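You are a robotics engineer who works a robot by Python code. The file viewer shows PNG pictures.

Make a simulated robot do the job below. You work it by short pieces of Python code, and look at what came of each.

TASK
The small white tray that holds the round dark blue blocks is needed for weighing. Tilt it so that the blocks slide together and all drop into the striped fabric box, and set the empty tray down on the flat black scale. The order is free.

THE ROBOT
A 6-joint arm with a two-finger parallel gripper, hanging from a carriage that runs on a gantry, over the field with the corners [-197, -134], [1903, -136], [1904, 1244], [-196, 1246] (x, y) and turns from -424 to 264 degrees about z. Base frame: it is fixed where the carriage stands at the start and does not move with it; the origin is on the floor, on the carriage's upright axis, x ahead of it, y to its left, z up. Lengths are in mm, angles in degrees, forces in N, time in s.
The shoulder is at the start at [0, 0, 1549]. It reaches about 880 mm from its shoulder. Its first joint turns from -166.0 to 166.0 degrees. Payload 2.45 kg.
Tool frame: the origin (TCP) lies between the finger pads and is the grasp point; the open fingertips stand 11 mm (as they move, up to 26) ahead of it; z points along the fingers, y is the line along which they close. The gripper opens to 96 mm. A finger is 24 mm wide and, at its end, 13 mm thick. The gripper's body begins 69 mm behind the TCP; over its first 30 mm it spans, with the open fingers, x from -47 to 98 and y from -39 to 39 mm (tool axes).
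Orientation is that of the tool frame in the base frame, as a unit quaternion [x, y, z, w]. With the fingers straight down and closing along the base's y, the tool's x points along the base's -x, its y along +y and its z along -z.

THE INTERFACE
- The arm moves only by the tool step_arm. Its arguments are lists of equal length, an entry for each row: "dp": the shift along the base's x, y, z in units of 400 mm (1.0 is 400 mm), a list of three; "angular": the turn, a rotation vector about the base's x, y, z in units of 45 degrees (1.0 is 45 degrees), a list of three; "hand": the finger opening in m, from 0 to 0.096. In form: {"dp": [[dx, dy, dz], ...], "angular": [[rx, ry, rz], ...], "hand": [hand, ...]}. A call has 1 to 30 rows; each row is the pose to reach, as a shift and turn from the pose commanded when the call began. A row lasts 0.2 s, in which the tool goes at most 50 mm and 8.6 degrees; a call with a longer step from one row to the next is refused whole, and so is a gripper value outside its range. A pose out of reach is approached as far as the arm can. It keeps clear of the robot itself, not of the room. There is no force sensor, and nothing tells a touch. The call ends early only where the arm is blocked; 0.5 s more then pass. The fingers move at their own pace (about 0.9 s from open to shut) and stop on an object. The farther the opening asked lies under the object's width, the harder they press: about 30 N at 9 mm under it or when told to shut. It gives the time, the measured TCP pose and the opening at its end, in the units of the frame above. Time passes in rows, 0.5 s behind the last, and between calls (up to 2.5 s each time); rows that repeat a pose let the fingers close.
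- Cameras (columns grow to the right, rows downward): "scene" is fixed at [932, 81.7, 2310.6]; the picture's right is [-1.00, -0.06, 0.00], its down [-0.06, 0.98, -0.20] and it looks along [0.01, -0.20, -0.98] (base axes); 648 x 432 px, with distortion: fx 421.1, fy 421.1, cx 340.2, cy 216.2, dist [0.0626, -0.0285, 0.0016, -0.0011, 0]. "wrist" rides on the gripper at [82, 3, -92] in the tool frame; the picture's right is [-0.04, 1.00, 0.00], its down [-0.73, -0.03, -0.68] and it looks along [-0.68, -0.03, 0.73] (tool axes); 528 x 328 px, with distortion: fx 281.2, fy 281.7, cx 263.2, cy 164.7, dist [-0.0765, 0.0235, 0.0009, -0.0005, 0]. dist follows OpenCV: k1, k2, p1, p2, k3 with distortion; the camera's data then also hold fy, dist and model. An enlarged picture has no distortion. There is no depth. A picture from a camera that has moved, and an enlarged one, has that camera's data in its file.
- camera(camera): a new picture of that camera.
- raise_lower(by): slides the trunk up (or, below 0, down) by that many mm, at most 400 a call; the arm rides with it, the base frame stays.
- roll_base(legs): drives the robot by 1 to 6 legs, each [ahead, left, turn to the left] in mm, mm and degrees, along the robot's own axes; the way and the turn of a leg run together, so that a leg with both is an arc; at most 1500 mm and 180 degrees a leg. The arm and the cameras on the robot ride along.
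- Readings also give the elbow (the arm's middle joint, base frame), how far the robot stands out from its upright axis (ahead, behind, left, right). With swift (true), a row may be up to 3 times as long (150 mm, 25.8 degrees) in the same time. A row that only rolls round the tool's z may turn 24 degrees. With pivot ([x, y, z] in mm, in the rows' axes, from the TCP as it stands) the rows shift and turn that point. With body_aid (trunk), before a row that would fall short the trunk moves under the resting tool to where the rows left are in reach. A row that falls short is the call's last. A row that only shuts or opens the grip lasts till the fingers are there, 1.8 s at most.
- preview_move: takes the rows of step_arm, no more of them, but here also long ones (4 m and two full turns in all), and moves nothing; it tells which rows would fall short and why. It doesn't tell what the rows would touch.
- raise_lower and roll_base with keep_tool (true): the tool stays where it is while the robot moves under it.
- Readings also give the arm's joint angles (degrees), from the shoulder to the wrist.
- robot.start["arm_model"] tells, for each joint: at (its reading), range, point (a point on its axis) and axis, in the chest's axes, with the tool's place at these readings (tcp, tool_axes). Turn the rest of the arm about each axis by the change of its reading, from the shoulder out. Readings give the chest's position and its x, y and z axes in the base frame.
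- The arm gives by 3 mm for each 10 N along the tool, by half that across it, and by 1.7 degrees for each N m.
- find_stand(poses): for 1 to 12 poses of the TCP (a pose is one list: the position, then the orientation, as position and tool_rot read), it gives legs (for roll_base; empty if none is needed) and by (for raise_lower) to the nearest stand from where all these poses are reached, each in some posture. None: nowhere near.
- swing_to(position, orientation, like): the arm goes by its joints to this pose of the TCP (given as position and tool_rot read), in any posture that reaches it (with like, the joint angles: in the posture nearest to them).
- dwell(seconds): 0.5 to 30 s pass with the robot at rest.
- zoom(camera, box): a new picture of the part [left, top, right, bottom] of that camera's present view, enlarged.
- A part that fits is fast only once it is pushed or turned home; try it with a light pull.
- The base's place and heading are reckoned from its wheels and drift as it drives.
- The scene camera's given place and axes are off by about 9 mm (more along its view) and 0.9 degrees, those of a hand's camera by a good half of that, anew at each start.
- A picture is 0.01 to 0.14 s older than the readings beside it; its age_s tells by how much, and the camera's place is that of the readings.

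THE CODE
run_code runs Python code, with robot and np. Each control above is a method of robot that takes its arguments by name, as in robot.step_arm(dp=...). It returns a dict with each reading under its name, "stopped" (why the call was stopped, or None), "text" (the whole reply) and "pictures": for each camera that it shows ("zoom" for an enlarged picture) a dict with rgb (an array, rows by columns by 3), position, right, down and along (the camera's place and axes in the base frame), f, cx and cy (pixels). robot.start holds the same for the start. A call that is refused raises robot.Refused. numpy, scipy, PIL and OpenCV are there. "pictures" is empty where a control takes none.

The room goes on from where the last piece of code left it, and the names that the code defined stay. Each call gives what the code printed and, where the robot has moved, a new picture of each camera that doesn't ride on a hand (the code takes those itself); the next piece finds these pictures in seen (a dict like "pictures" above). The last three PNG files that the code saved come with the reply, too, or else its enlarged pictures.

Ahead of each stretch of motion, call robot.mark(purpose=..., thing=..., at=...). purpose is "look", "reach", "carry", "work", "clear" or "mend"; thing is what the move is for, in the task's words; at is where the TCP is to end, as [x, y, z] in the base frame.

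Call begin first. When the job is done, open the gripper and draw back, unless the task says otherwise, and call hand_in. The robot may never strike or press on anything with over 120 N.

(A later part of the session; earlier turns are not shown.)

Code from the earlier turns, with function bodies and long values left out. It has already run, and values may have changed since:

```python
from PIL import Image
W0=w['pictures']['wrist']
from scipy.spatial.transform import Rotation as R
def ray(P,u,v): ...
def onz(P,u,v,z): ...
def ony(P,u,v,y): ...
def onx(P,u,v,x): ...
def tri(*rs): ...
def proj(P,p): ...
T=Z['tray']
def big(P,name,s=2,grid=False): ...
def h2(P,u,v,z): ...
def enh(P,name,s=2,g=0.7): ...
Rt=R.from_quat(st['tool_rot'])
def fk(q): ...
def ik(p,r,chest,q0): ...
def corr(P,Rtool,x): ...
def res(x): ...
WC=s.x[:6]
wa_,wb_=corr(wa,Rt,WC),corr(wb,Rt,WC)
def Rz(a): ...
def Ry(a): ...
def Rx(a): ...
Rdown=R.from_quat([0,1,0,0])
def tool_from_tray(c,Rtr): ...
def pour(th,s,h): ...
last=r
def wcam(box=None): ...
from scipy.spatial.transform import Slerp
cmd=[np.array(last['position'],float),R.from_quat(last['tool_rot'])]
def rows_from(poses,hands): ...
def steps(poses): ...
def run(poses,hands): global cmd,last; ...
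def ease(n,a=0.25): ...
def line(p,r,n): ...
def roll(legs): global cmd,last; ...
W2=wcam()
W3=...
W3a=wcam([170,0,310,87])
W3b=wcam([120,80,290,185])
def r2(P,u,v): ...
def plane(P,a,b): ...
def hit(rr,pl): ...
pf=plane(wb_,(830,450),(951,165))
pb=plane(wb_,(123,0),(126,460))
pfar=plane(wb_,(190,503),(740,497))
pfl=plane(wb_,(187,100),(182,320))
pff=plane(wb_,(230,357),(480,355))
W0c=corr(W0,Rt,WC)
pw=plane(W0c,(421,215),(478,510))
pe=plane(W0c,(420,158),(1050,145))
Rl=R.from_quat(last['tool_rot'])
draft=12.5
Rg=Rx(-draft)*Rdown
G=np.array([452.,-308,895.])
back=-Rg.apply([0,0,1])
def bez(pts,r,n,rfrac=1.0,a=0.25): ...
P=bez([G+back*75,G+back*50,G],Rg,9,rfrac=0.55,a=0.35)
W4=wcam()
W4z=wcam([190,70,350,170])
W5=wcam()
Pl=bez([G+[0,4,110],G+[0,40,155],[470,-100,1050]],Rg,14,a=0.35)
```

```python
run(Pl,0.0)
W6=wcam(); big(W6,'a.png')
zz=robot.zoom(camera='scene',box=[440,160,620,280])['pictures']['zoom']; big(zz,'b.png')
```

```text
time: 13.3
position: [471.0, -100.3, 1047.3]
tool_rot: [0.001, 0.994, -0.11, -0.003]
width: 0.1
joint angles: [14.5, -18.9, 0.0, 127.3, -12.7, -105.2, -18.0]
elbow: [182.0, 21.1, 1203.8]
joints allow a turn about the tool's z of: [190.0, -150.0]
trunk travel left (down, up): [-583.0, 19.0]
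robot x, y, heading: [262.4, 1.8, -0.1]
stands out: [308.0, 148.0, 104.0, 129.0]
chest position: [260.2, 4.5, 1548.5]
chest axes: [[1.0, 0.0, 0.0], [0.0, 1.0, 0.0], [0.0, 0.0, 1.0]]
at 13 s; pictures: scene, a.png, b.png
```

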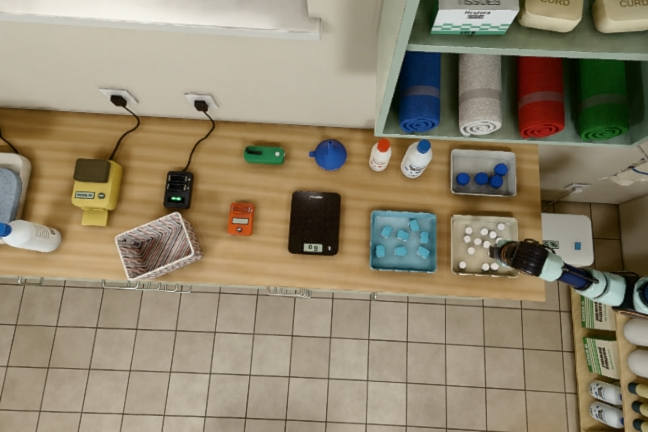

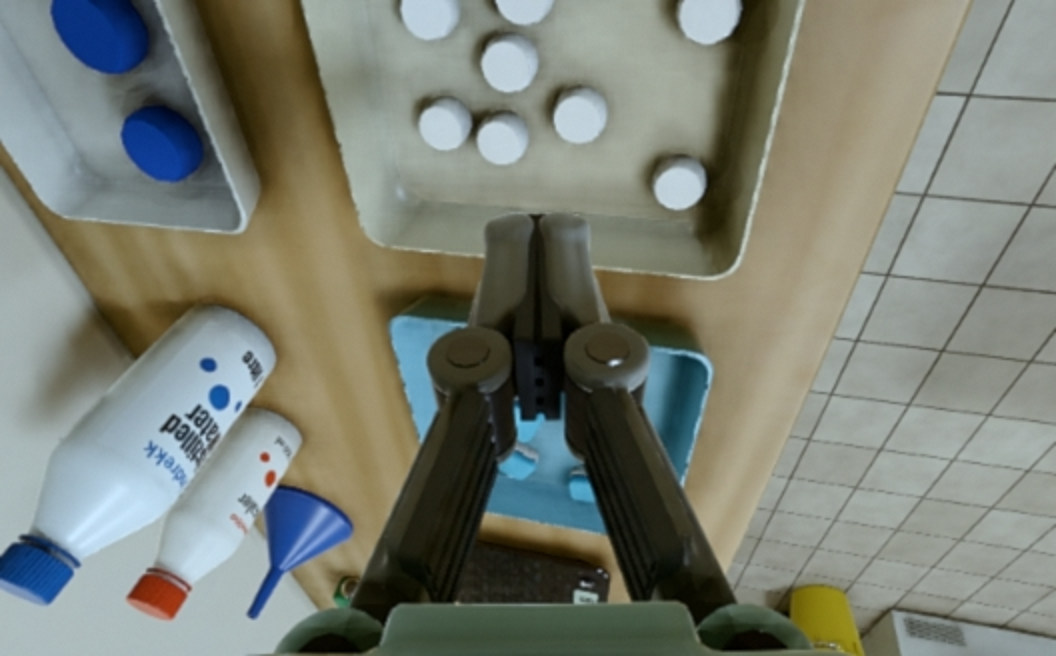

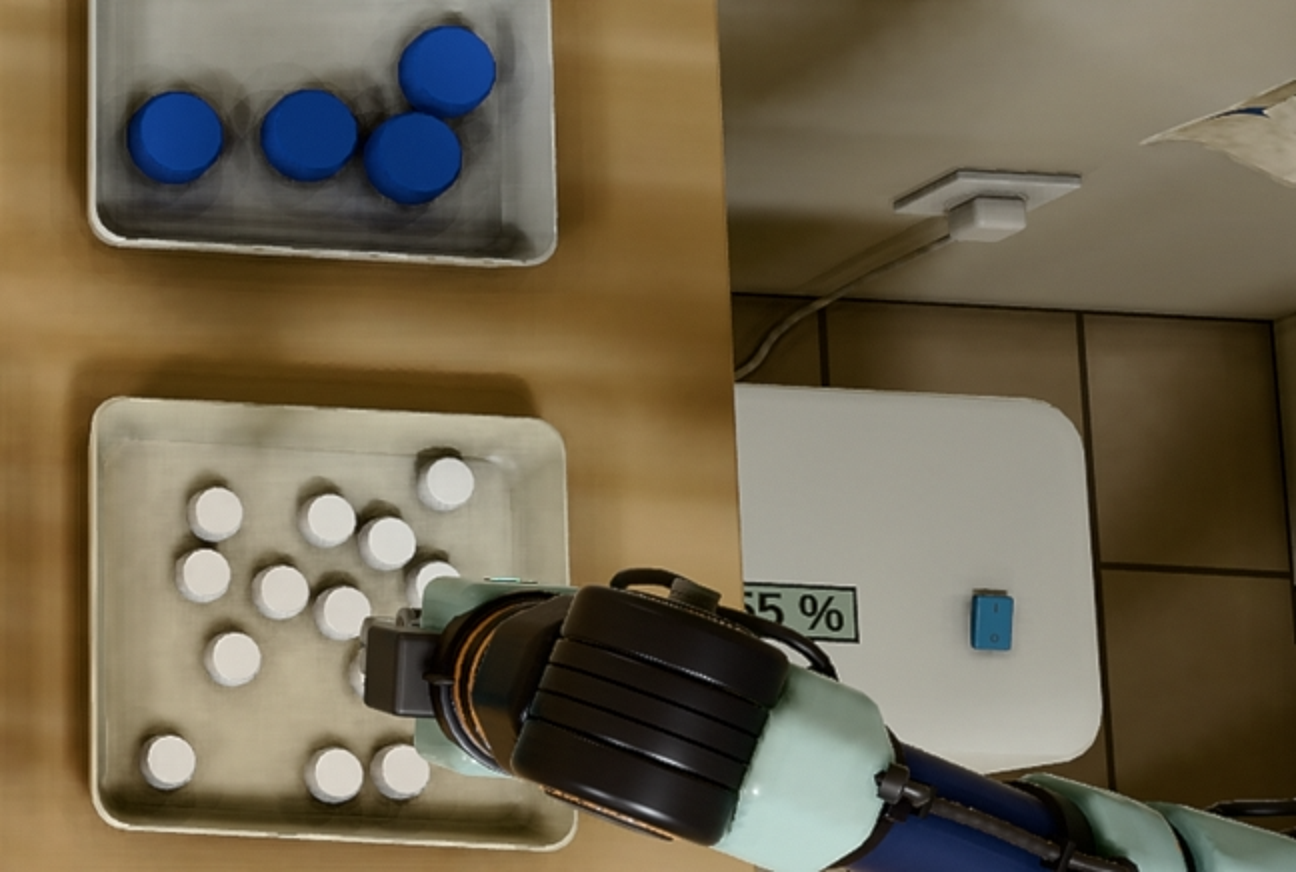

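```python
T2=robot.zoom(camera='scene',box=[430,130,538,202])['pictures']['zoom']
a=np.array(Image.fromarray(T['rgb']).convert('L'),float); b=np.array(Image.fromarray(T2['rgb']).convert('L'),float)
b*=a.mean()/b.mean()
Image.fromarray(np.dstack([a,b,b]).clip(0,255).astype(np.uint8)).resize((1296,872),Image.BICUBIC).save('a.png')
def crop(P,bx,s,g=0.55):
    im=Image.fromarray((255*(P['rgb']/255.)**g).astype(np.uint8)).crop(bx); return im.resize((im.width*s,im.height*s),Image.LANCZOS)
o=Image.new('RGB',(1440,780))
for i,Pp in enumerate((W4,W5,W6)): o.paste(crop(Pp,(228,90,308,220),6),(480*i,0))
o.save('b.png')
W6z=wcam([0,0,190,130]); enh(W6z,'c.png',2,0.7)
```

```text
at 13 s; pictures: a.png, b.png, c.png
```

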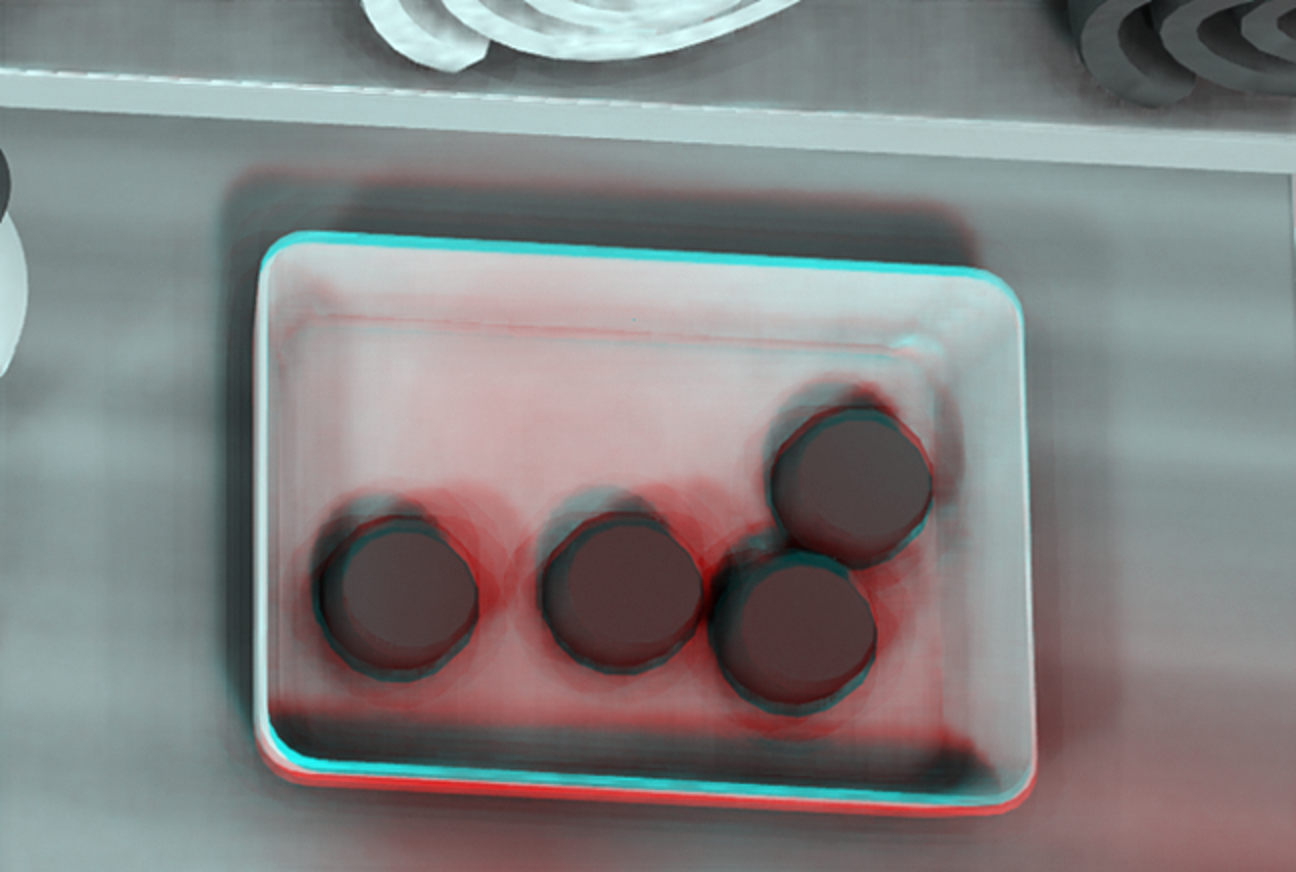

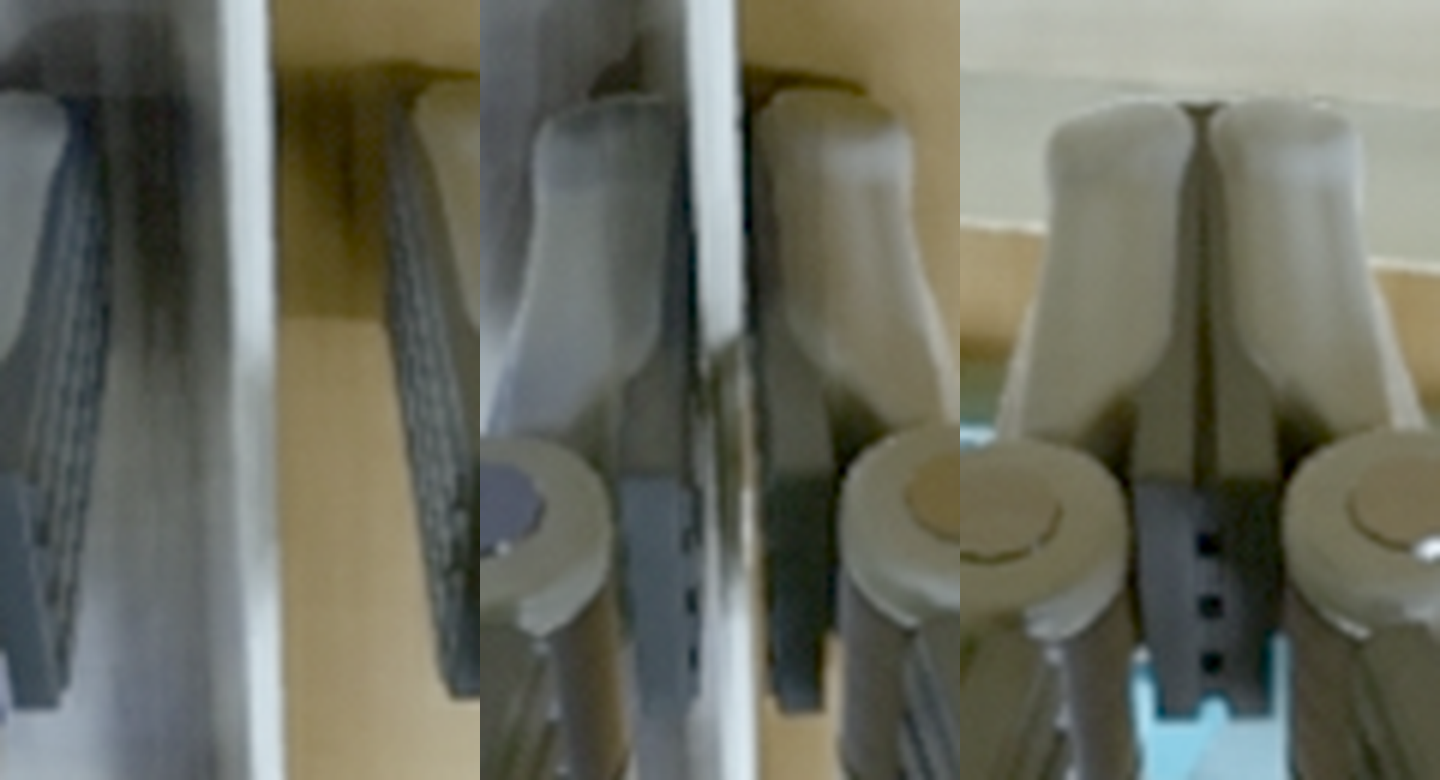

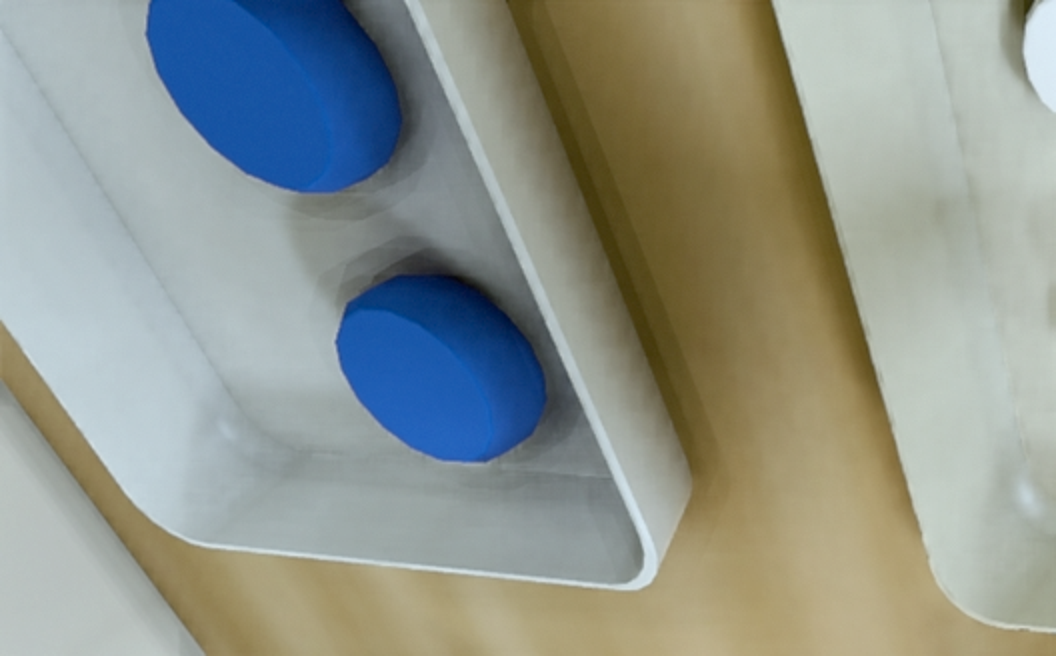

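```python
# front wall lines seen from W3 (oblique by little), W4 (edge-on) and W6 (from the front, tray shifted)
def linepts(P,a,b,z): return h2(P,*a,z).round(1),h2(P,*b,z).round(1)
pr=plane(W6z,(421,0),(657,540)); pbt=plane(W6z,(507,0),(691,470)); pri=plane(W6z,(403,0),(643,545))
pk=plane(W6z,(0,320),(125,490)); pkf=plane(W6z,(0,25),(215,375))
for z in (890,894,898): print('W6 rim',z,'outer',*linepts(W6z,(421,0),(657,540),z),'inner',h2(W6z,403,0,z).round(1),'back',*linepts(W6z,(0,320),(125,490),z),'far',*linepts(W6z,(210,549),(620,590),z))
for z in (856,860,864,868): print('W6 low',z,'bottom',*linepts(W6z,(507,0),(691,470),z),'back floor',*linepts(W6z,(0,25),(215,375),z),'far floor',*linepts(W6z,(310,450),(600,478),z))
for z in (890,894,898): print('W3 rim',z,'outer',h2(W3a,683,0,z).round(1),'back',*linepts(W3b,(0,80),(100,315),z),'far',*linepts(W3b,(200,397),(830,541),z))
for z in (890,894,898): print('W4 rim',z,'outer',h2(W4z,539,0,z).round(1),'back',*linepts(W4,(0,288),(155,474),z),'far',*linepts(W4,(190,495),(510,560),z))
for z in (858,862,866): print('W4 floor',z,h2(W4z,430,60,z).round(1),'back',*linepts(W4,(20,85),(200,375),z),'W3 back',*linepts(W3b,(183,0),(240,170),z))
print('tray shift',h2(T,640,260,894)-h2(T,640,249,894))
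enh(W5,'a.png',2,0.6); enh(W4,'b.png',2,0.6)
```

```text
W6 rim 890 outer [ 437.4 -316.7  890. ] [ 554.4 -315.4  890. ] inner [ 437.4 -320.9  890. ] back [ 507.1 -485.   890. ] [ 554.1 -483.5  890. ] far [ 571.  -467.1  890. ] [ 570.9 -333.6  890. ]
W6 rim 894 outer [ 436.6 -312.9  894. ] [ 551.8 -311.5  894. ] inner [ 436.6 -317.   894. ] back [ 505.3 -478.4  894. ] [ 551.5 -477.   894. ] far [ 568.2 -460.8  894. ] [ 568.  -329.5  894. ]
W6 rim 898 outer [ 435.9 -309.   898. ] [ 549.2 -307.7  898. ] inner [ 435.9 -313.   898. ] back [ 503.4 -471.8  898. ] [ 548.9 -470.4  898. ] far [ 565.3 -454.5  898. ] [ 565.2 -325.4  898. ]
W6 low 856 bottom [ 443.4 -327.4  856. ] [ 553.3 -327.4  856. ] back floor [ 448.6 -473.2  856. ] [ 535.2 -473.8  856. ] far floor [ 556.7 -455.5  856. ] [ 558.1 -358.2  856. ]
W6 low 860 bottom [ 442.7 -323.9  860. ] [ 551.1 -323.9  860. ] back floor [ 447.8 -467.6  860. ] [ 533.2 -468.2  860. ] far floor [ 554.4 -450.1  860. ] [ 555.7 -354.2  860. ]
W6 low 864 bottom [ 442.  -320.4  864. ] [ 548.8 -320.3  864. ] back floor [ 447.  -461.9  864. ] [ 531.1 -462.5  864. ] far floor [ 552.1 -444.7  864. ] [ 553.4 -350.2  864. ]
W6 low 868 bottom [ 441.3 -316.8  868. ] [ 546.5 -316.8  868. ] back floor [ 446.2 -456.3  868. ] [ 529.1 -456.9  868. ] far floor [ 549.7 -439.4  868. ] [ 551.  -346.2  868. ]
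W3 rim 890 outer [ 415.1 -308.5  890. ] back [ 507.8 -476.   890. ] [ 556.9 -475.9  890. ] far [ 572.6 -458.3  890. ] [ 572.5 -325.2  890. ]
W3 rim 894 outer [ 414.3 -306.9  894. ] back [ 505.1 -471.   894. ] [ 553.2 -470.9  894. ] far [ 568.5 -453.7  894. ] [ 568.5 -323.3  894. ]
W3 rim 898 outer [ 413.5 -305.3  898. ] back [ 502.4 -466.   898. ] [ 549.5 -465.9  898. ] far [ 564.5 -449.   898. ] [ 564.5 -321.3  898. ]
W4 rim 890 outer [ 416.8 -305.6  890. ] back [ 472.6 -485.7  890. ] [ 576.2 -484.5  890. ] far [ 589.1 -472.6  890. ] [ 586.7 -322.6  890. ]
W4 rim 894 outer [ 415.1 -304.7  894. ] back [ 468.6 -477.5  894. ] [ 567.9 -476.3  894. ] far [ 580.3 -464.9  894. ] [ 577.9 -321.1  894. ]
W4 rim 898 outer [ 413.3 -303.9  898. ] back [ 464.6 -469.2  898. ] [ 559.6 -468.1  898. ] far [ 571.4 -457.2  898. ] [ 569.2 -319.6  898. ]
W4 floor 858 [ 435.8 -320.8  858. ] back [ 419.4 -469.8  858. ] [ 542.4 -466.6  858. ] W3 back [ 505.7 -461.4  858. ] [ 540.7 -461.4  858. ]
W4 floor 862 [ 433.9 -319.7  862. ] back [ 418.  -464.1  862. ] [ 537.2 -461.   862. ] W3 back [ 503.4 -457.4  862. ] [ 537.8 -457.4  862. ]
W4 floor 866 [ 432.  -318.6  866. ] back [ 416.6 -458.4  866. ] [ 532.  -455.4  866. ] W3 back [ 501.1 -453.3  866. ] [ 534.9 -453.3  866. ]
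tray shift [0.0134824  3.38013643 0.        ]
at 13 s; pictures: a.png, b.png
```

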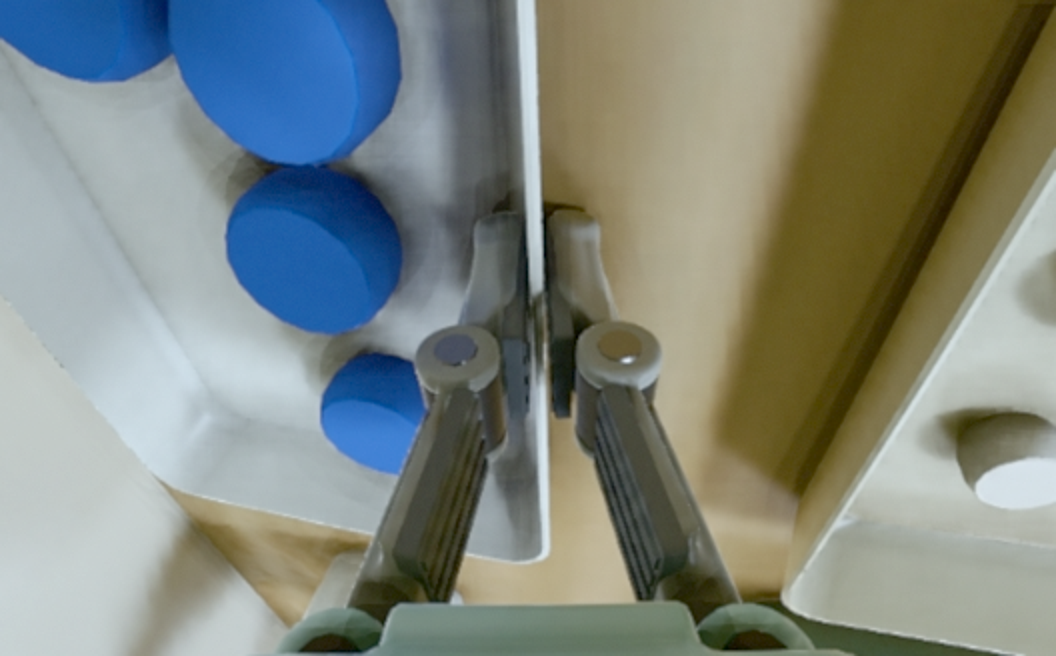

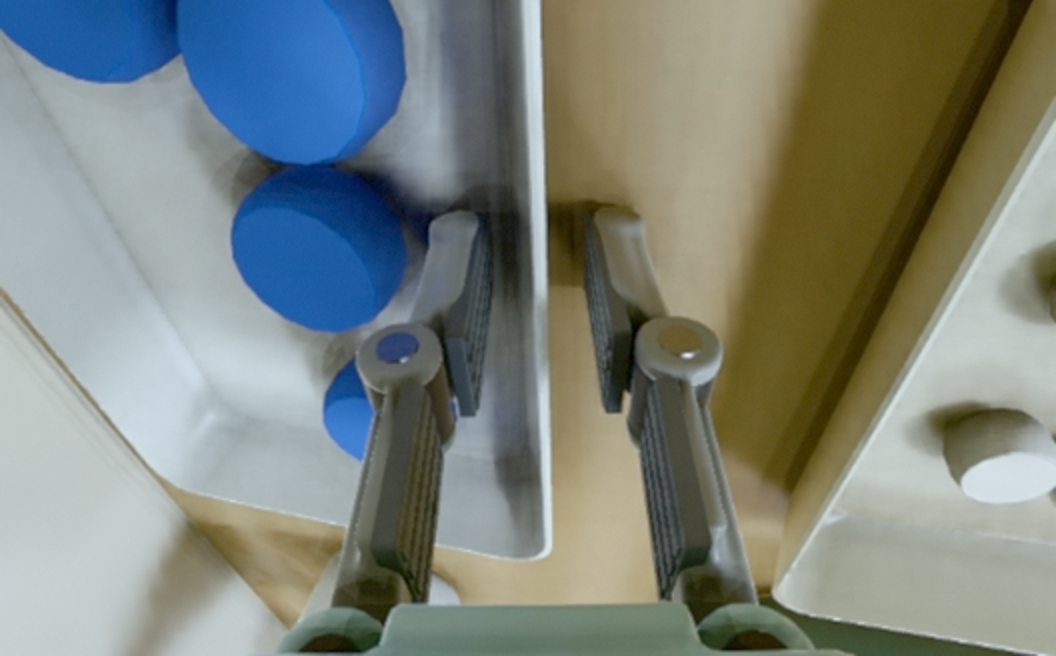

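```python
draft=13.5; Rg=Rx(-draft)*Rdown; back=-Rg.apply([0,0,1])
G=np.array([450.,-310,897.5])
robot.mark(purpose='mend',thing='small white tray with the round dark blue blocks',at=G.tolist())
P=bez([G+[4,70,140],G+back*105,G+back*45,G],Rg,13,rfrac=0.6,a=0.38)
print(steps(P))
for p,r_ in P[-6:]: print(p.round(1))
run(P,0.023)
W7=wcam(); enh(W7,'a.png',2,0.6)
W7z=wcam([215,75,325,143]); enh(W7z,'b.png',2,0.6)
```

```text
(np.float64(35.50973028771729), np.float64(0.20676377029968282))
[ 451.5 -276.8  980.3]
[ 450.4 -293.1  952.4]
[ 450.1 -301.8  928.8]
[ 450.  -306.6  911.5]
[ 450.  -309.2  901. ]
[ 450.  -310.   897.5]
time: 16.1
position: [453.0, -308.3, 897.8]
tool_rot: [0.001, 0.993, -0.115, 0.0]
width: 23.1
joint angles: [53.9, -1.2, 0.0, 82.7, -8.2, -71.0, -51.7]
elbow: [278.8, -19.2, 1197.4]
joints allow a turn about the tool's z of: [220.0, -120.0]
trunk travel left (down, up): [-583.0, 19.0]
robot x, y, heading: [262.3, 1.9, -0.1]
stands out: [308.0, 96.0, 104.0, 342.0]
chest position: [260.1, 4.7, 1548.8]
chest axes: [[1.0, 0.0001, 0.0], [-0.0001, 1.0, 0.0002], [0.0, -0.0002, 1.0]]
at 16 s; pictures: scene, a.png, b.png
```

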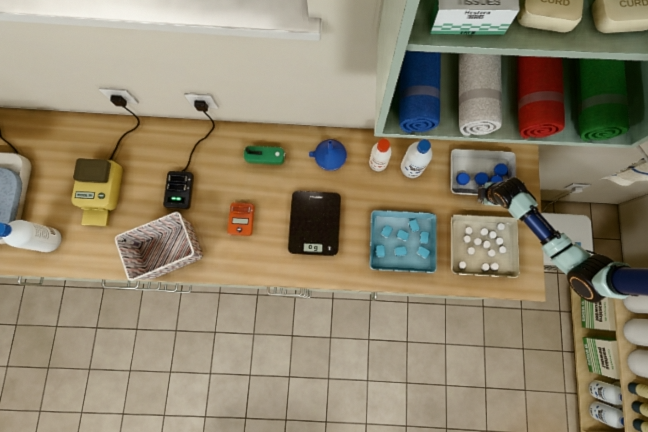

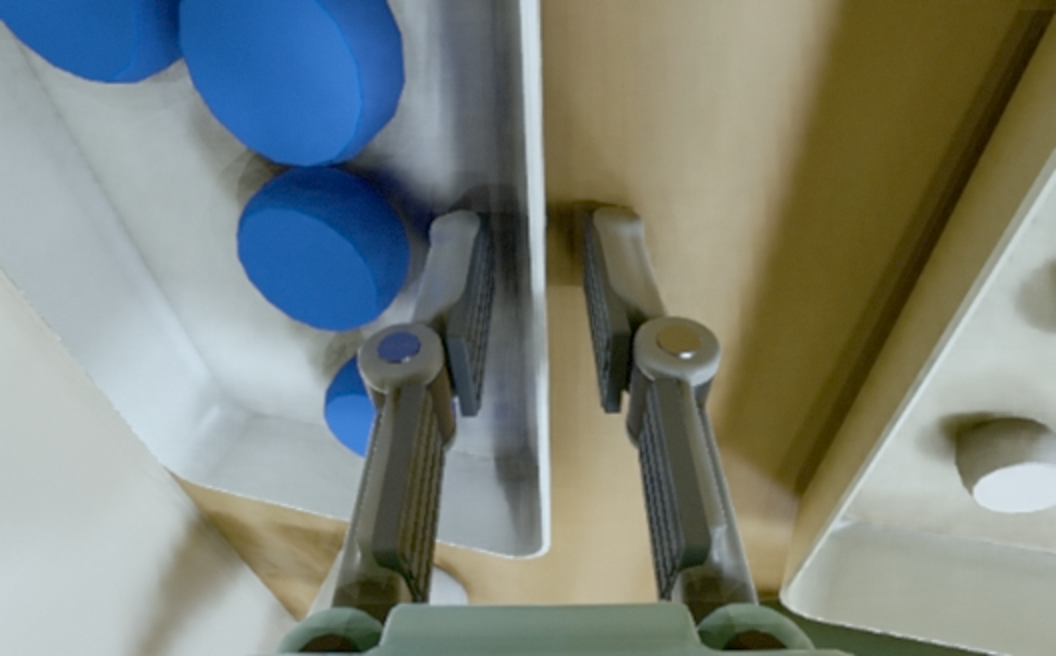

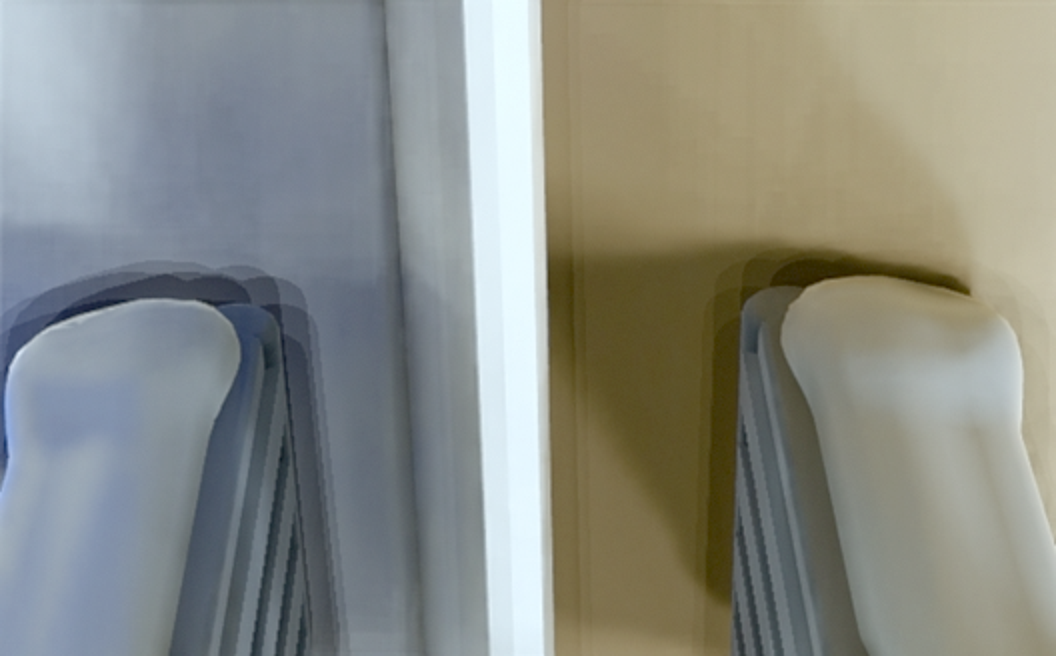

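```python
T3=robot.zoom(camera='scene',box=[430,130,538,202])['pictures']['zoom']
G0=cmd[0].copy()
P=[(G0,Rg)]*4+[(G0+[0,0,dz],Rg) for dz in (2,6,11,14)]
run(P,0.0)
W8=wcam(); enh(W8,'a.png',2,0.6)
W8z=wcam([215,75,325,215]); enh(W8z,'b.png',2,0.6)
T4=robot.zoom(camera='scene',box=[430,130,538,202])['pictures']['zoom']
def diff(A,B_,name):
    a=np.array(Image.fromarray(A['rgb']).convert('L'),float); b=np.array(Image.fromarray(B_['rgb']).convert('L'),float)
    b*=a.mean()/b.mean(); im=Image.fromarray(np.dstack([a,b,b]).clip(0,255).astype(np.uint8)); im.resize((im.width*2,im.height*2),Image.BICUBIC).save(name)
diff(T3,T4,'c.png')
```

```text
time: 18.5
position: [450.8, -309.0, 908.6]
tool_rot: [0.001, 0.993, -0.115, 0.0]
width: 2.8
joint angles: [54.0, -1.7, 0.0, 85.4, -8.0, -73.0, -52.2]
elbow: [275.7, -17.2, 1191.8]
joints allow a turn about the tool's z of: [220.0, -120.0]
trunk travel left (down, up): [-583.0, 19.0]
robot x, y, heading: [262.4, 1.8, -0.1]
stands out: [308.0, 96.0, 104.0, 332.0]
chest position: [260.1, 4.6, 1548.5]
chest axes: [[1.0, 0.0, -0.0001], [0.0, 1.0, 0.0002], [0.0001, -0.0002, 1.0]]
at 18 s; pictures: scene, a.png, b.png, c.png
```

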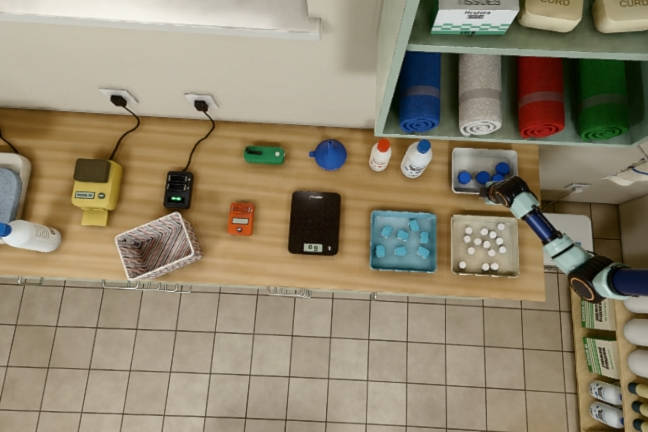

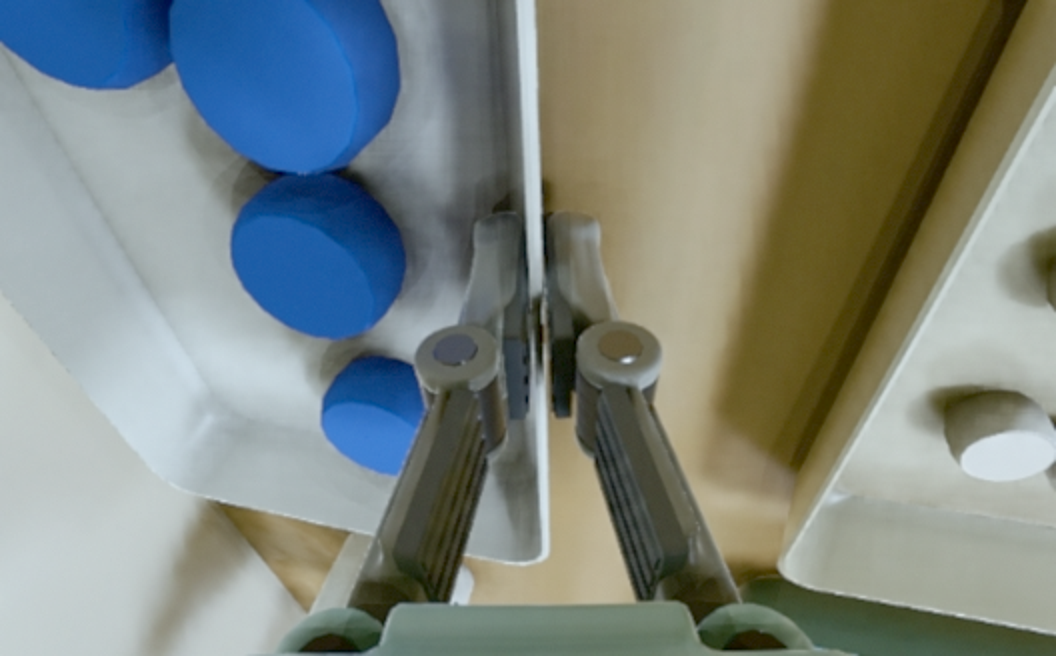

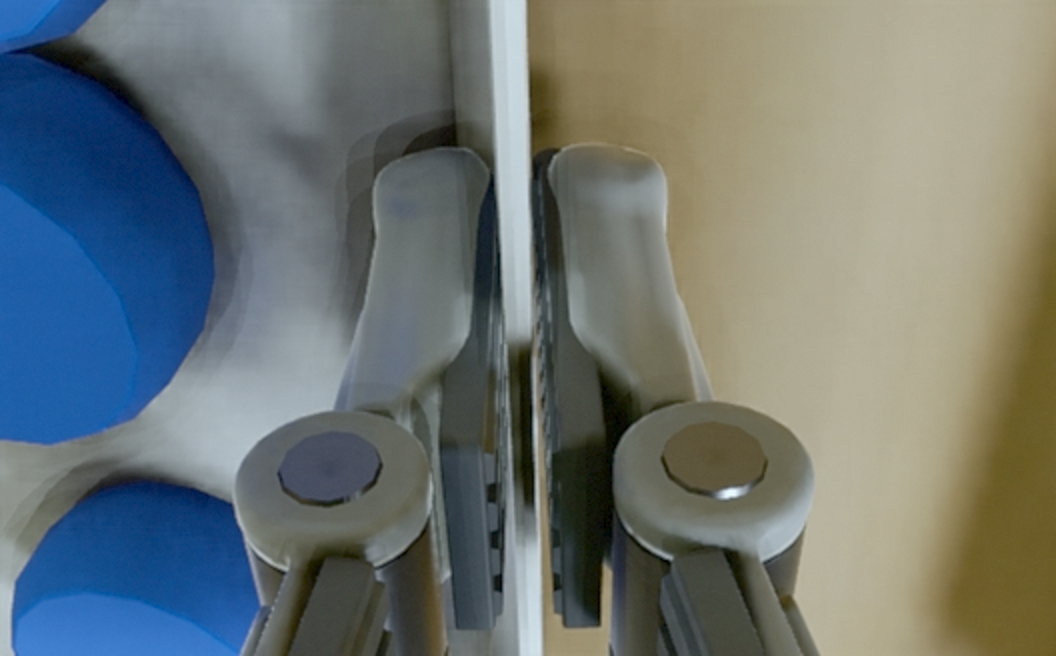

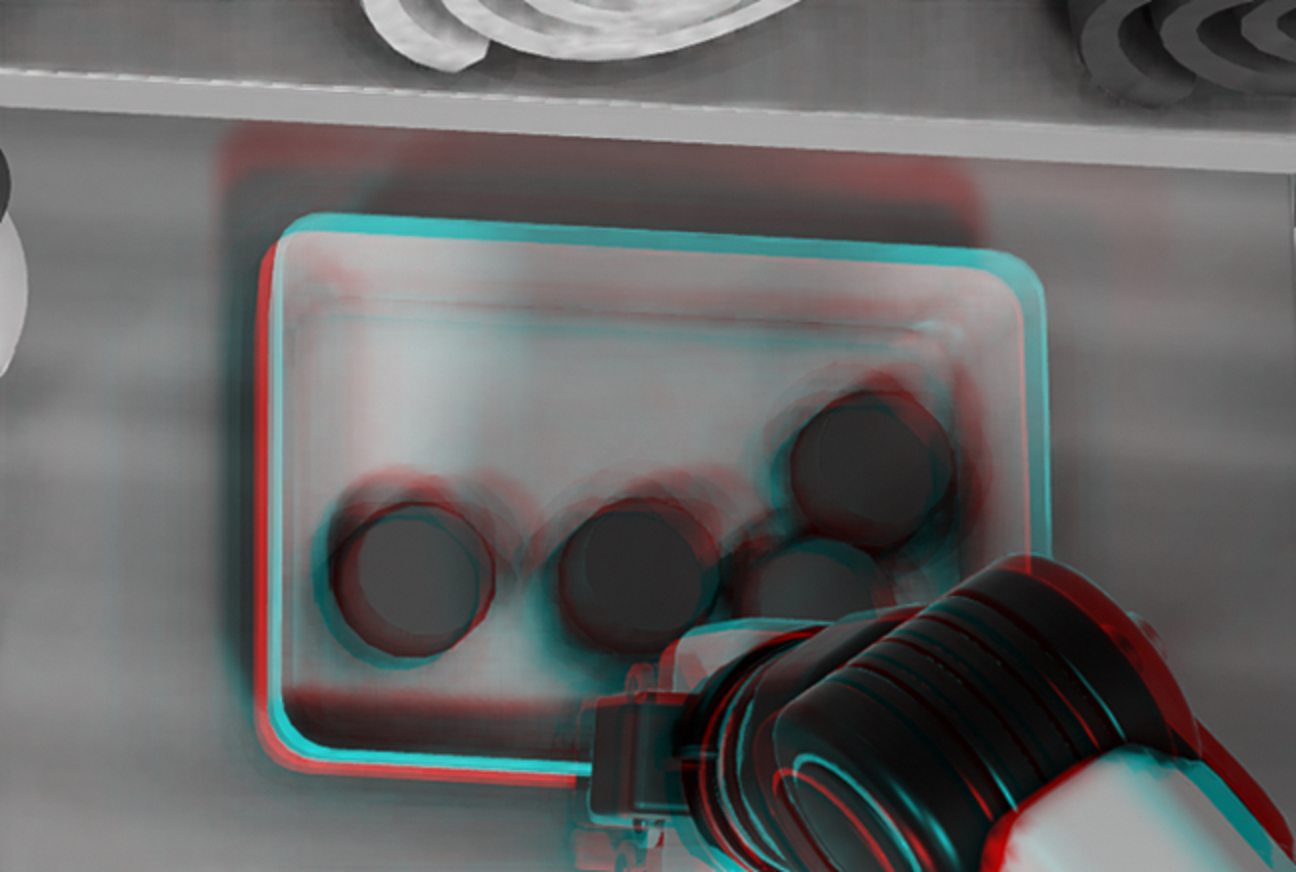

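```python
P=[(cmd[0]+[0,0,dz],Rg) for dz in (2,5,8)]
run(P,0.0)
W9=wcam(); diff(W8,W9,'a.png')
T5=robot.zoom(camera='scene',box=[430,130,538,202])['pictures']['zoom']; diff(T4,T5,'c.png')
```

```text
time: 19.5
position: [451.1, -308.9, 917.6]
tool_rot: [0.001, 0.993, -0.116, -0.003]
width: 2.8
joint angles: [53.7, -1.9, 0.0, 87.2, -8.4, -74.8, -52.1]
elbow: [275.6, -19.0, 1192.1]
joints allow a turn about the tool's z of: [220.0, -120.0]
trunk travel left (down, up): [-583.0, 19.0]
robot x, y, heading: [262.4, 1.8, -0.1]
stands out: [308.0, 96.0, 104.0, 332.0]
chest position: [260.1, 4.6, 1548.5]
chest axes: [[1.0, 0.0, -0.0001], [0.0, 1.0, 0.0002], [0.0001, -0.0002, 1.0]]
at 19 s; pictures: scene, a.png, c.png
```

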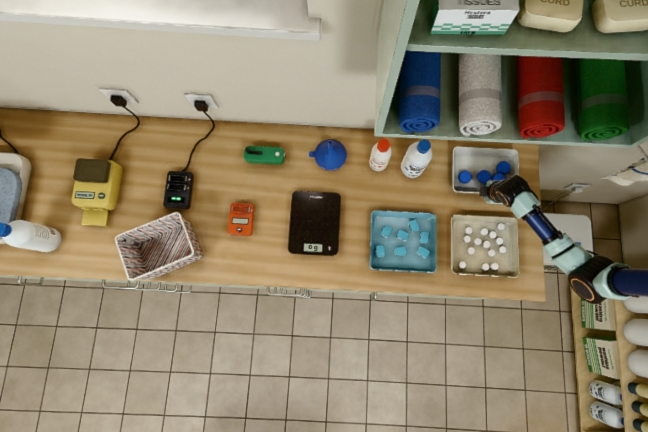

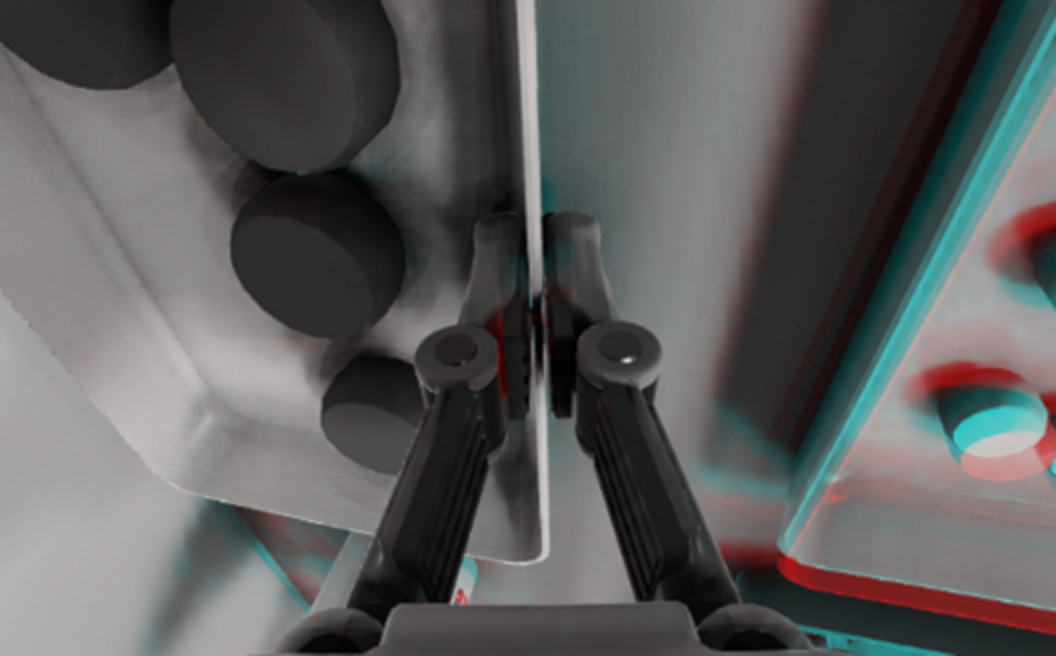

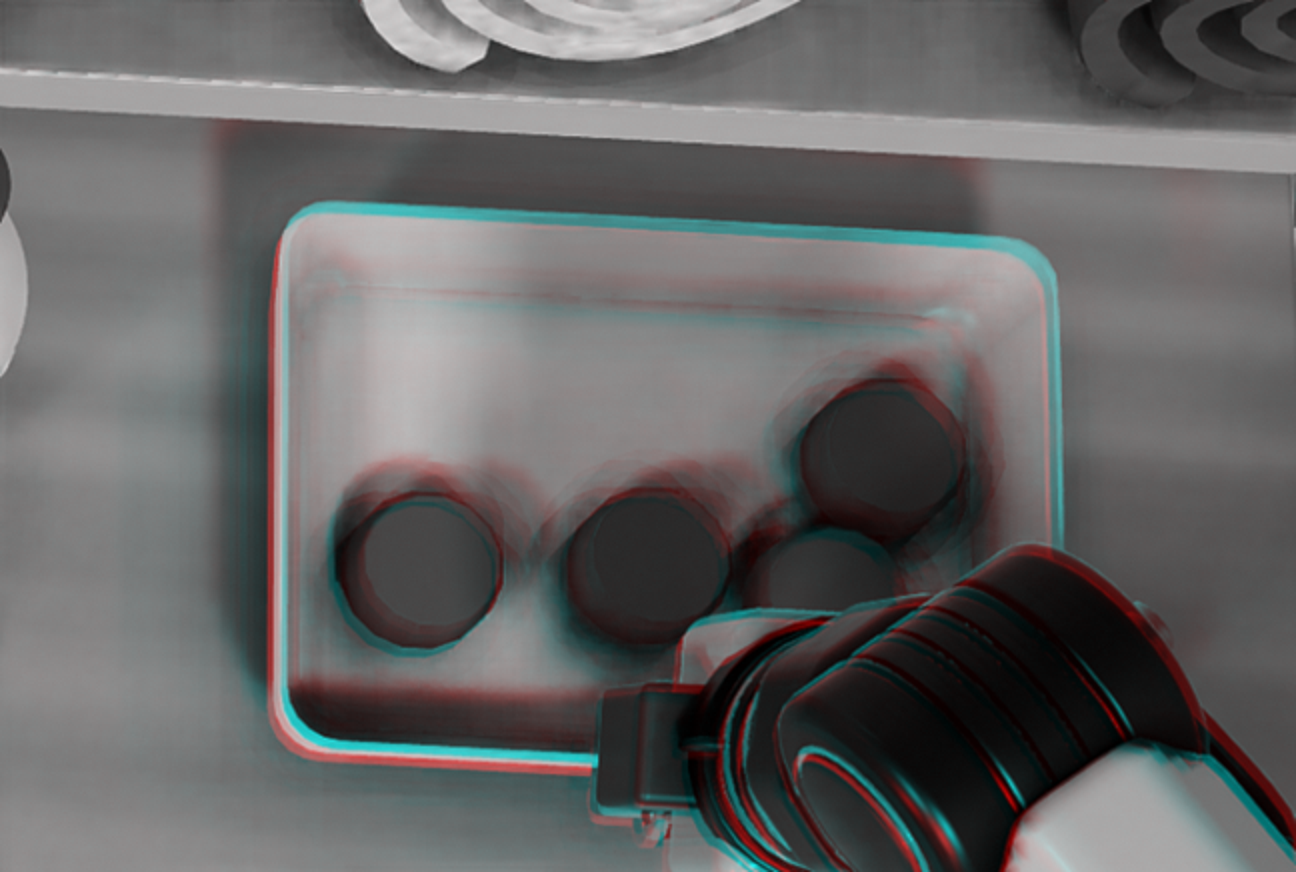

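```python
g=np.array([-6.,81.,-1.5]); boxc=np.array([1520.,-56,983])
for ch in ([950,4,1549],[1000,4,1549],[1050,4,1549],[1000,-60,1549],[1080,-60,1549]):
    print(ch); q=[20,-19,0,127,-12,-105,-20]
    for th,s_,h in ((0,-30,75),(30,-30,62),(60,-30,45),(80,-30,30),(100,-30,15),(120,-30,10),(130,-30,10)):
        p,r=pour(th,s_,h); q,e=ik(p,r,np.array(ch),q); print('  ',th,p.round(),q.round(),round(e,1),'elbow',(fk(q)[2][3]+ch).round(),'wrist',(fk(q)[2][5]+ch).round())
    for zz_ in (1050,915):
        p,r=tool_from_tray(np.array([1037,-205.,zz_]),R.identity())
        q,e=ik(p,r,np.array(ch),[40,-20,0,110,-10,-80,-40]); print('   scale',q.round(),round(e,1),(fk(q)[2][3]+ch).round())
```

```text
[950, 4, 1549]
   0 [1519. -194. 1033.] [  23.   43.    0.   41.   11.  -75. -142.] 0.0 elbow [1198. -101. 1317.] wrist [1473. -217. 1249.]
   30 [1513. -180. 1079.] [  13.   24.    0.   78.  -13.  -72. -133.] 0.0 elbow [1121.  -37. 1240.] wrist [1418. -108. 1265.]
   60 [1494. -143. 1105.] [   1.   12.    0.   86.  -49.  -58. -114.] 0.0 elbow [1057.    3. 1209.] wrist [1363.    0. 1213.]
   80 [1476. -109. 1105.] [ -8.   8.   0.  77. -82. -57. -88.] 0.0 elbow [1037.   16. 1204.] wrist [1334.   57. 1142.]
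   100 [1458.  -73. 1090.] [ -14.   13.    0.   53. -111.  -70.  -62.] 0.0 elbow [1061.   31. 1212.] wrist [1315.   93. 1053.]
   120 [1440.  -38. 1072.] [ -16.   27.    0.   13. -128.  -94.  -42.] 25.8 elbow [1134.   56. 1249.] wrist [1292.  101.  990.]
   130 [1433.  -23. 1060.] [ -16.   25.    0.   13. -134.  -99.  -44.] 55.9 elbow [1124.   53. 1242.] wrist [1273.   95.  978.]
   scale [ 43. -39.   0. 138. -10. -90. -44.] 0.0 [ 808.  137. 1251.]
   scale [ 43. -35.   0. 111. -11. -67. -40.] 0.0 [ 823.  124. 1239.]
[1000, 4, 1549]
   0 [1519. -194. 1033.] [  25.   32.    0.   62.   11.  -85. -142.] 0.0 elbow [1196.  -88. 1267.] wrist [1473. -217. 1249.]
   30 [1513. -180. 1079.] [  15.   16.    0.   90.  -12.  -75. -136.] 0.0 elbow [1126.  -30. 1218.] wrist [1418. -108. 1265.]
   60 [1494. -143. 1105.] [   1.    3.    0.   96.  -48.  -60. -116.] 0.0 elbow [1057.    3. 1198.] wrist [1363.    0. 1213.]
   80 [1476. -109. 1105.] [ -9.  -0.   0.  87. -80. -58. -90.] 0.0 elbow [1036.   10. 1195.] wrist [1334.   57. 1142.]
   100 [1458.  -73. 1090.] [ -16.    4.    0.   65. -109.  -71.  -66.] 0.0 elbow [1056.   20. 1198.] wrist [1315.   93. 1053.]
   120 [1440.  -38. 1072.] [ -18.   23.    0.   13. -126. -100.  -41.] 6.0 elbow [1164.   58. 1238.] wrist [1306.  104.  970.]
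   130 [1433.  -23. 1060.] [ -18.   21.    0.   13. -132. -105.  -43.] 37.0 elbow [1155.   54. 1232.] wrist [1288.   97.  960.]
   scale [ 68. -45.   0. 140.  -5. -83. -68.] 0.0 [ 916.  211. 1272.]
   scale [ 68. -40.   0. 113.  -6. -61. -66.] 0.0 [ 926.  187. 1253.]
[1050, 4, 1549]
   0 [1519. -194. 1033.] [  28.   23.    0.   76.   11.  -91. -144.] 0.0 elbow [1202.  -76. 1237.] wrist [1473. -217. 1249.]
   30 [1513. -180. 1079.] [  17.    8.    0.  101.  -11.  -78. -138.] 0.0 elbow [1131.  -21. 1203.] wrist [1418. -108. 1265.]
   60 [1494. -143. 1105.] [   1.   -5.    0.  105.  -47.  -60. -117.] 0.0 elbow [1057.    4. 1193.] wrist [1363.    0. 1213.]
   80 [1476. -109. 1105.] [-11.  -8.   0.  95. -80. -60. -90.] 0.0 elbow [1037.    2. 1193.] wrist [1334.   57. 1142.]
   100 [1458.  -73. 1090.] [ -19.   -5.    0.   74. -108.  -73.  -67.] 0.0 elbow [1057.    6. 1193.] wrist [1315.   93. 1053.]
   120 [1440.  -38. 1072.] [ -21.    9.    0.   37. -125.  -97.  -49.] 0.0 elbow [1133.   36. 1204.] wrist [1310.  104.  964.]
   130 [1433.  -23. 1060.] [ -21.   18.    0.   13. -129. -110.  -41.] 20.3 elbow [1184.   55. 1223.] wrist [1300.   99.  943.]
   scale [ 104.  -46.    0.  140.    3.  -82. -104.] 0.0 [1105.  225. 1275.]
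   scale [ 104.  -40.    0.  113.    4.  -59. -106.] 0.0 [1099.  198. 1255.]
[1000, -60, 1549]
   0 [1519. -194. 1033.] [  18.   27.    0.   70.   10.  -87. -135.] 0.0 elbow [1183. -121. 1250.] wrist [1473. -217. 1249.]
   30 [1513. -180. 1079.] [   7.   14.    0.   93.  -16.  -78. -128.] 0.0 elbow [1118.  -74. 1213.] wrist [1418. -108. 1265.]
   60 [1494. -143. 1105.] [  -9.    4.    0.   95.  -53.  -67. -109.] 0.0 elbow [1061.  -50. 1199.] wrist [1363.    0. 1213.]
   80 [1476. -109. 1105.] [-19.   3.   0.  84. -81. -68. -88.] 0.0 elbow [1049.  -43. 1197.] wrist [1334.   57. 1142.]
   100 [1458.  -73. 1090.] [ -26.    8.    0.   60. -105.  -80.  -67.] 0.0 elbow [1075.  -23. 1203.] wrist [1315.   93. 1053.]
   120 [1440.  -38. 1072.] [ -28.   25.    0.   13. -119. -103.  -45.] 16.2 elbow [1161.   26. 1243.] wrist [1299.  101.  981.]
   130 [1433.  -23. 1060.] [ -28.   23.    0.   13. -125. -107.  -48.] 46.7 elbow [1151.   21. 1237.] wrist [1281.   91.  969.]
   scale [ 22. -55.   0. 142. -13. -82. -20.] 0.0 [ 750.   39. 1315.]
   scale [ 22. -47.   0. 114. -14. -63. -16.] 0.0 [ 783.   26. 1280.]
[1080, -60, 1549]
   0 [1519. -194. 1033.] [  22.   14.    0.   90.   10.  -94. -137.] 0.0 elbow [1191. -104. 1214.] wrist [1473. -217. 1249.]
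   30 [1513. -180. 1079.] [   8.    1.    0.  109.  -15.  -81. -130.] 0.0 elbow [1123.  -66. 1196.] wrist [1418. -108. 1265.]
   60 [1494. -143. 1105.] [ -12.   -9.    0.  109.  -53.  -70. -108.] 0.0 elbow [1064.  -63. 1194.] wrist [1363.    0. 1213.]
   80 [1476. -109. 1105.] [-25.  -9.   0.  97. -81. -74. -87.] 0.0 elbow [1060.  -69. 1194.] wrist [1334.   57. 1142.]
   100 [1458.  -73. 1090.] [ -33.   -4.    0.   74. -102.  -86.  -71.] 0.0 elbow [1087.  -55. 1193.] wrist [1315.   93. 1053.]
   120 [1440.  -38. 1072.] [ -36.   10.    0.   35. -116. -106.  -54.] 0.0 elbow [1157.   -5. 1206.] wrist [1310.  104.  964.]
   130 [1433.  -23. 1060.] [ -35.   17.    0.   16. -119. -115.  -48.] 21.8 elbow [1192.   19. 1220.] wrist [1300.   96.  945.]
   scale [ 164.  -51.    0.  142.   13.  -87. -164.] 1.4 [1324.   10. 1299.]
   scale [ 164.  -44.    0.  114.   14.  -66. -169.] 1.4 [1.293e+03 1.000e+00 1.270e+03]
at 19 s; pictures: none, as the robot has not moved
```

```python
robot.mark(purpose='carry',thing='small white tray with the round dark blue blocks',at=[1260,-60,1055])
c0=cmd[0].copy()
Pl=bez([c0+[0,4,90],c0+[0,40,137],[470,-115,1055]],Rg,17,a=0.4)
print(steps(Pl))
run(Pl,0.0)
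W10=wcam(); diff(W9,W10,'a.png')
```

```text
(np.float64(26.942974244392627), np.float64(0.0))
time: 23.4
position: [472.8, -115.1, 1052.2]
tool_rot: [0.002, 0.993, -0.117, -0.002]
width: 2.8
joint angles: [17.5, -18.2, 0.0, 127.7, -13.3, -105.2, -21.3]
elbow: [186.0, 26.1, 1201.5]
joints allow a turn about the tool's z of: [190.0, -150.0]
trunk travel left (down, up): [-583.0, 19.0]
robot x, y, heading: [262.4, 1.8, -0.1]
stands out: [308.0, 146.0, 104.0, 137.0]
chest position: [260.1, 4.6, 1548.5]
chest axes: [[1.0, 0.0, -0.0001], [0.0, 1.0, 0.0001], [0.0001, -0.0001, 1.0]]
at 23 s; pictures: scene, a.png
```

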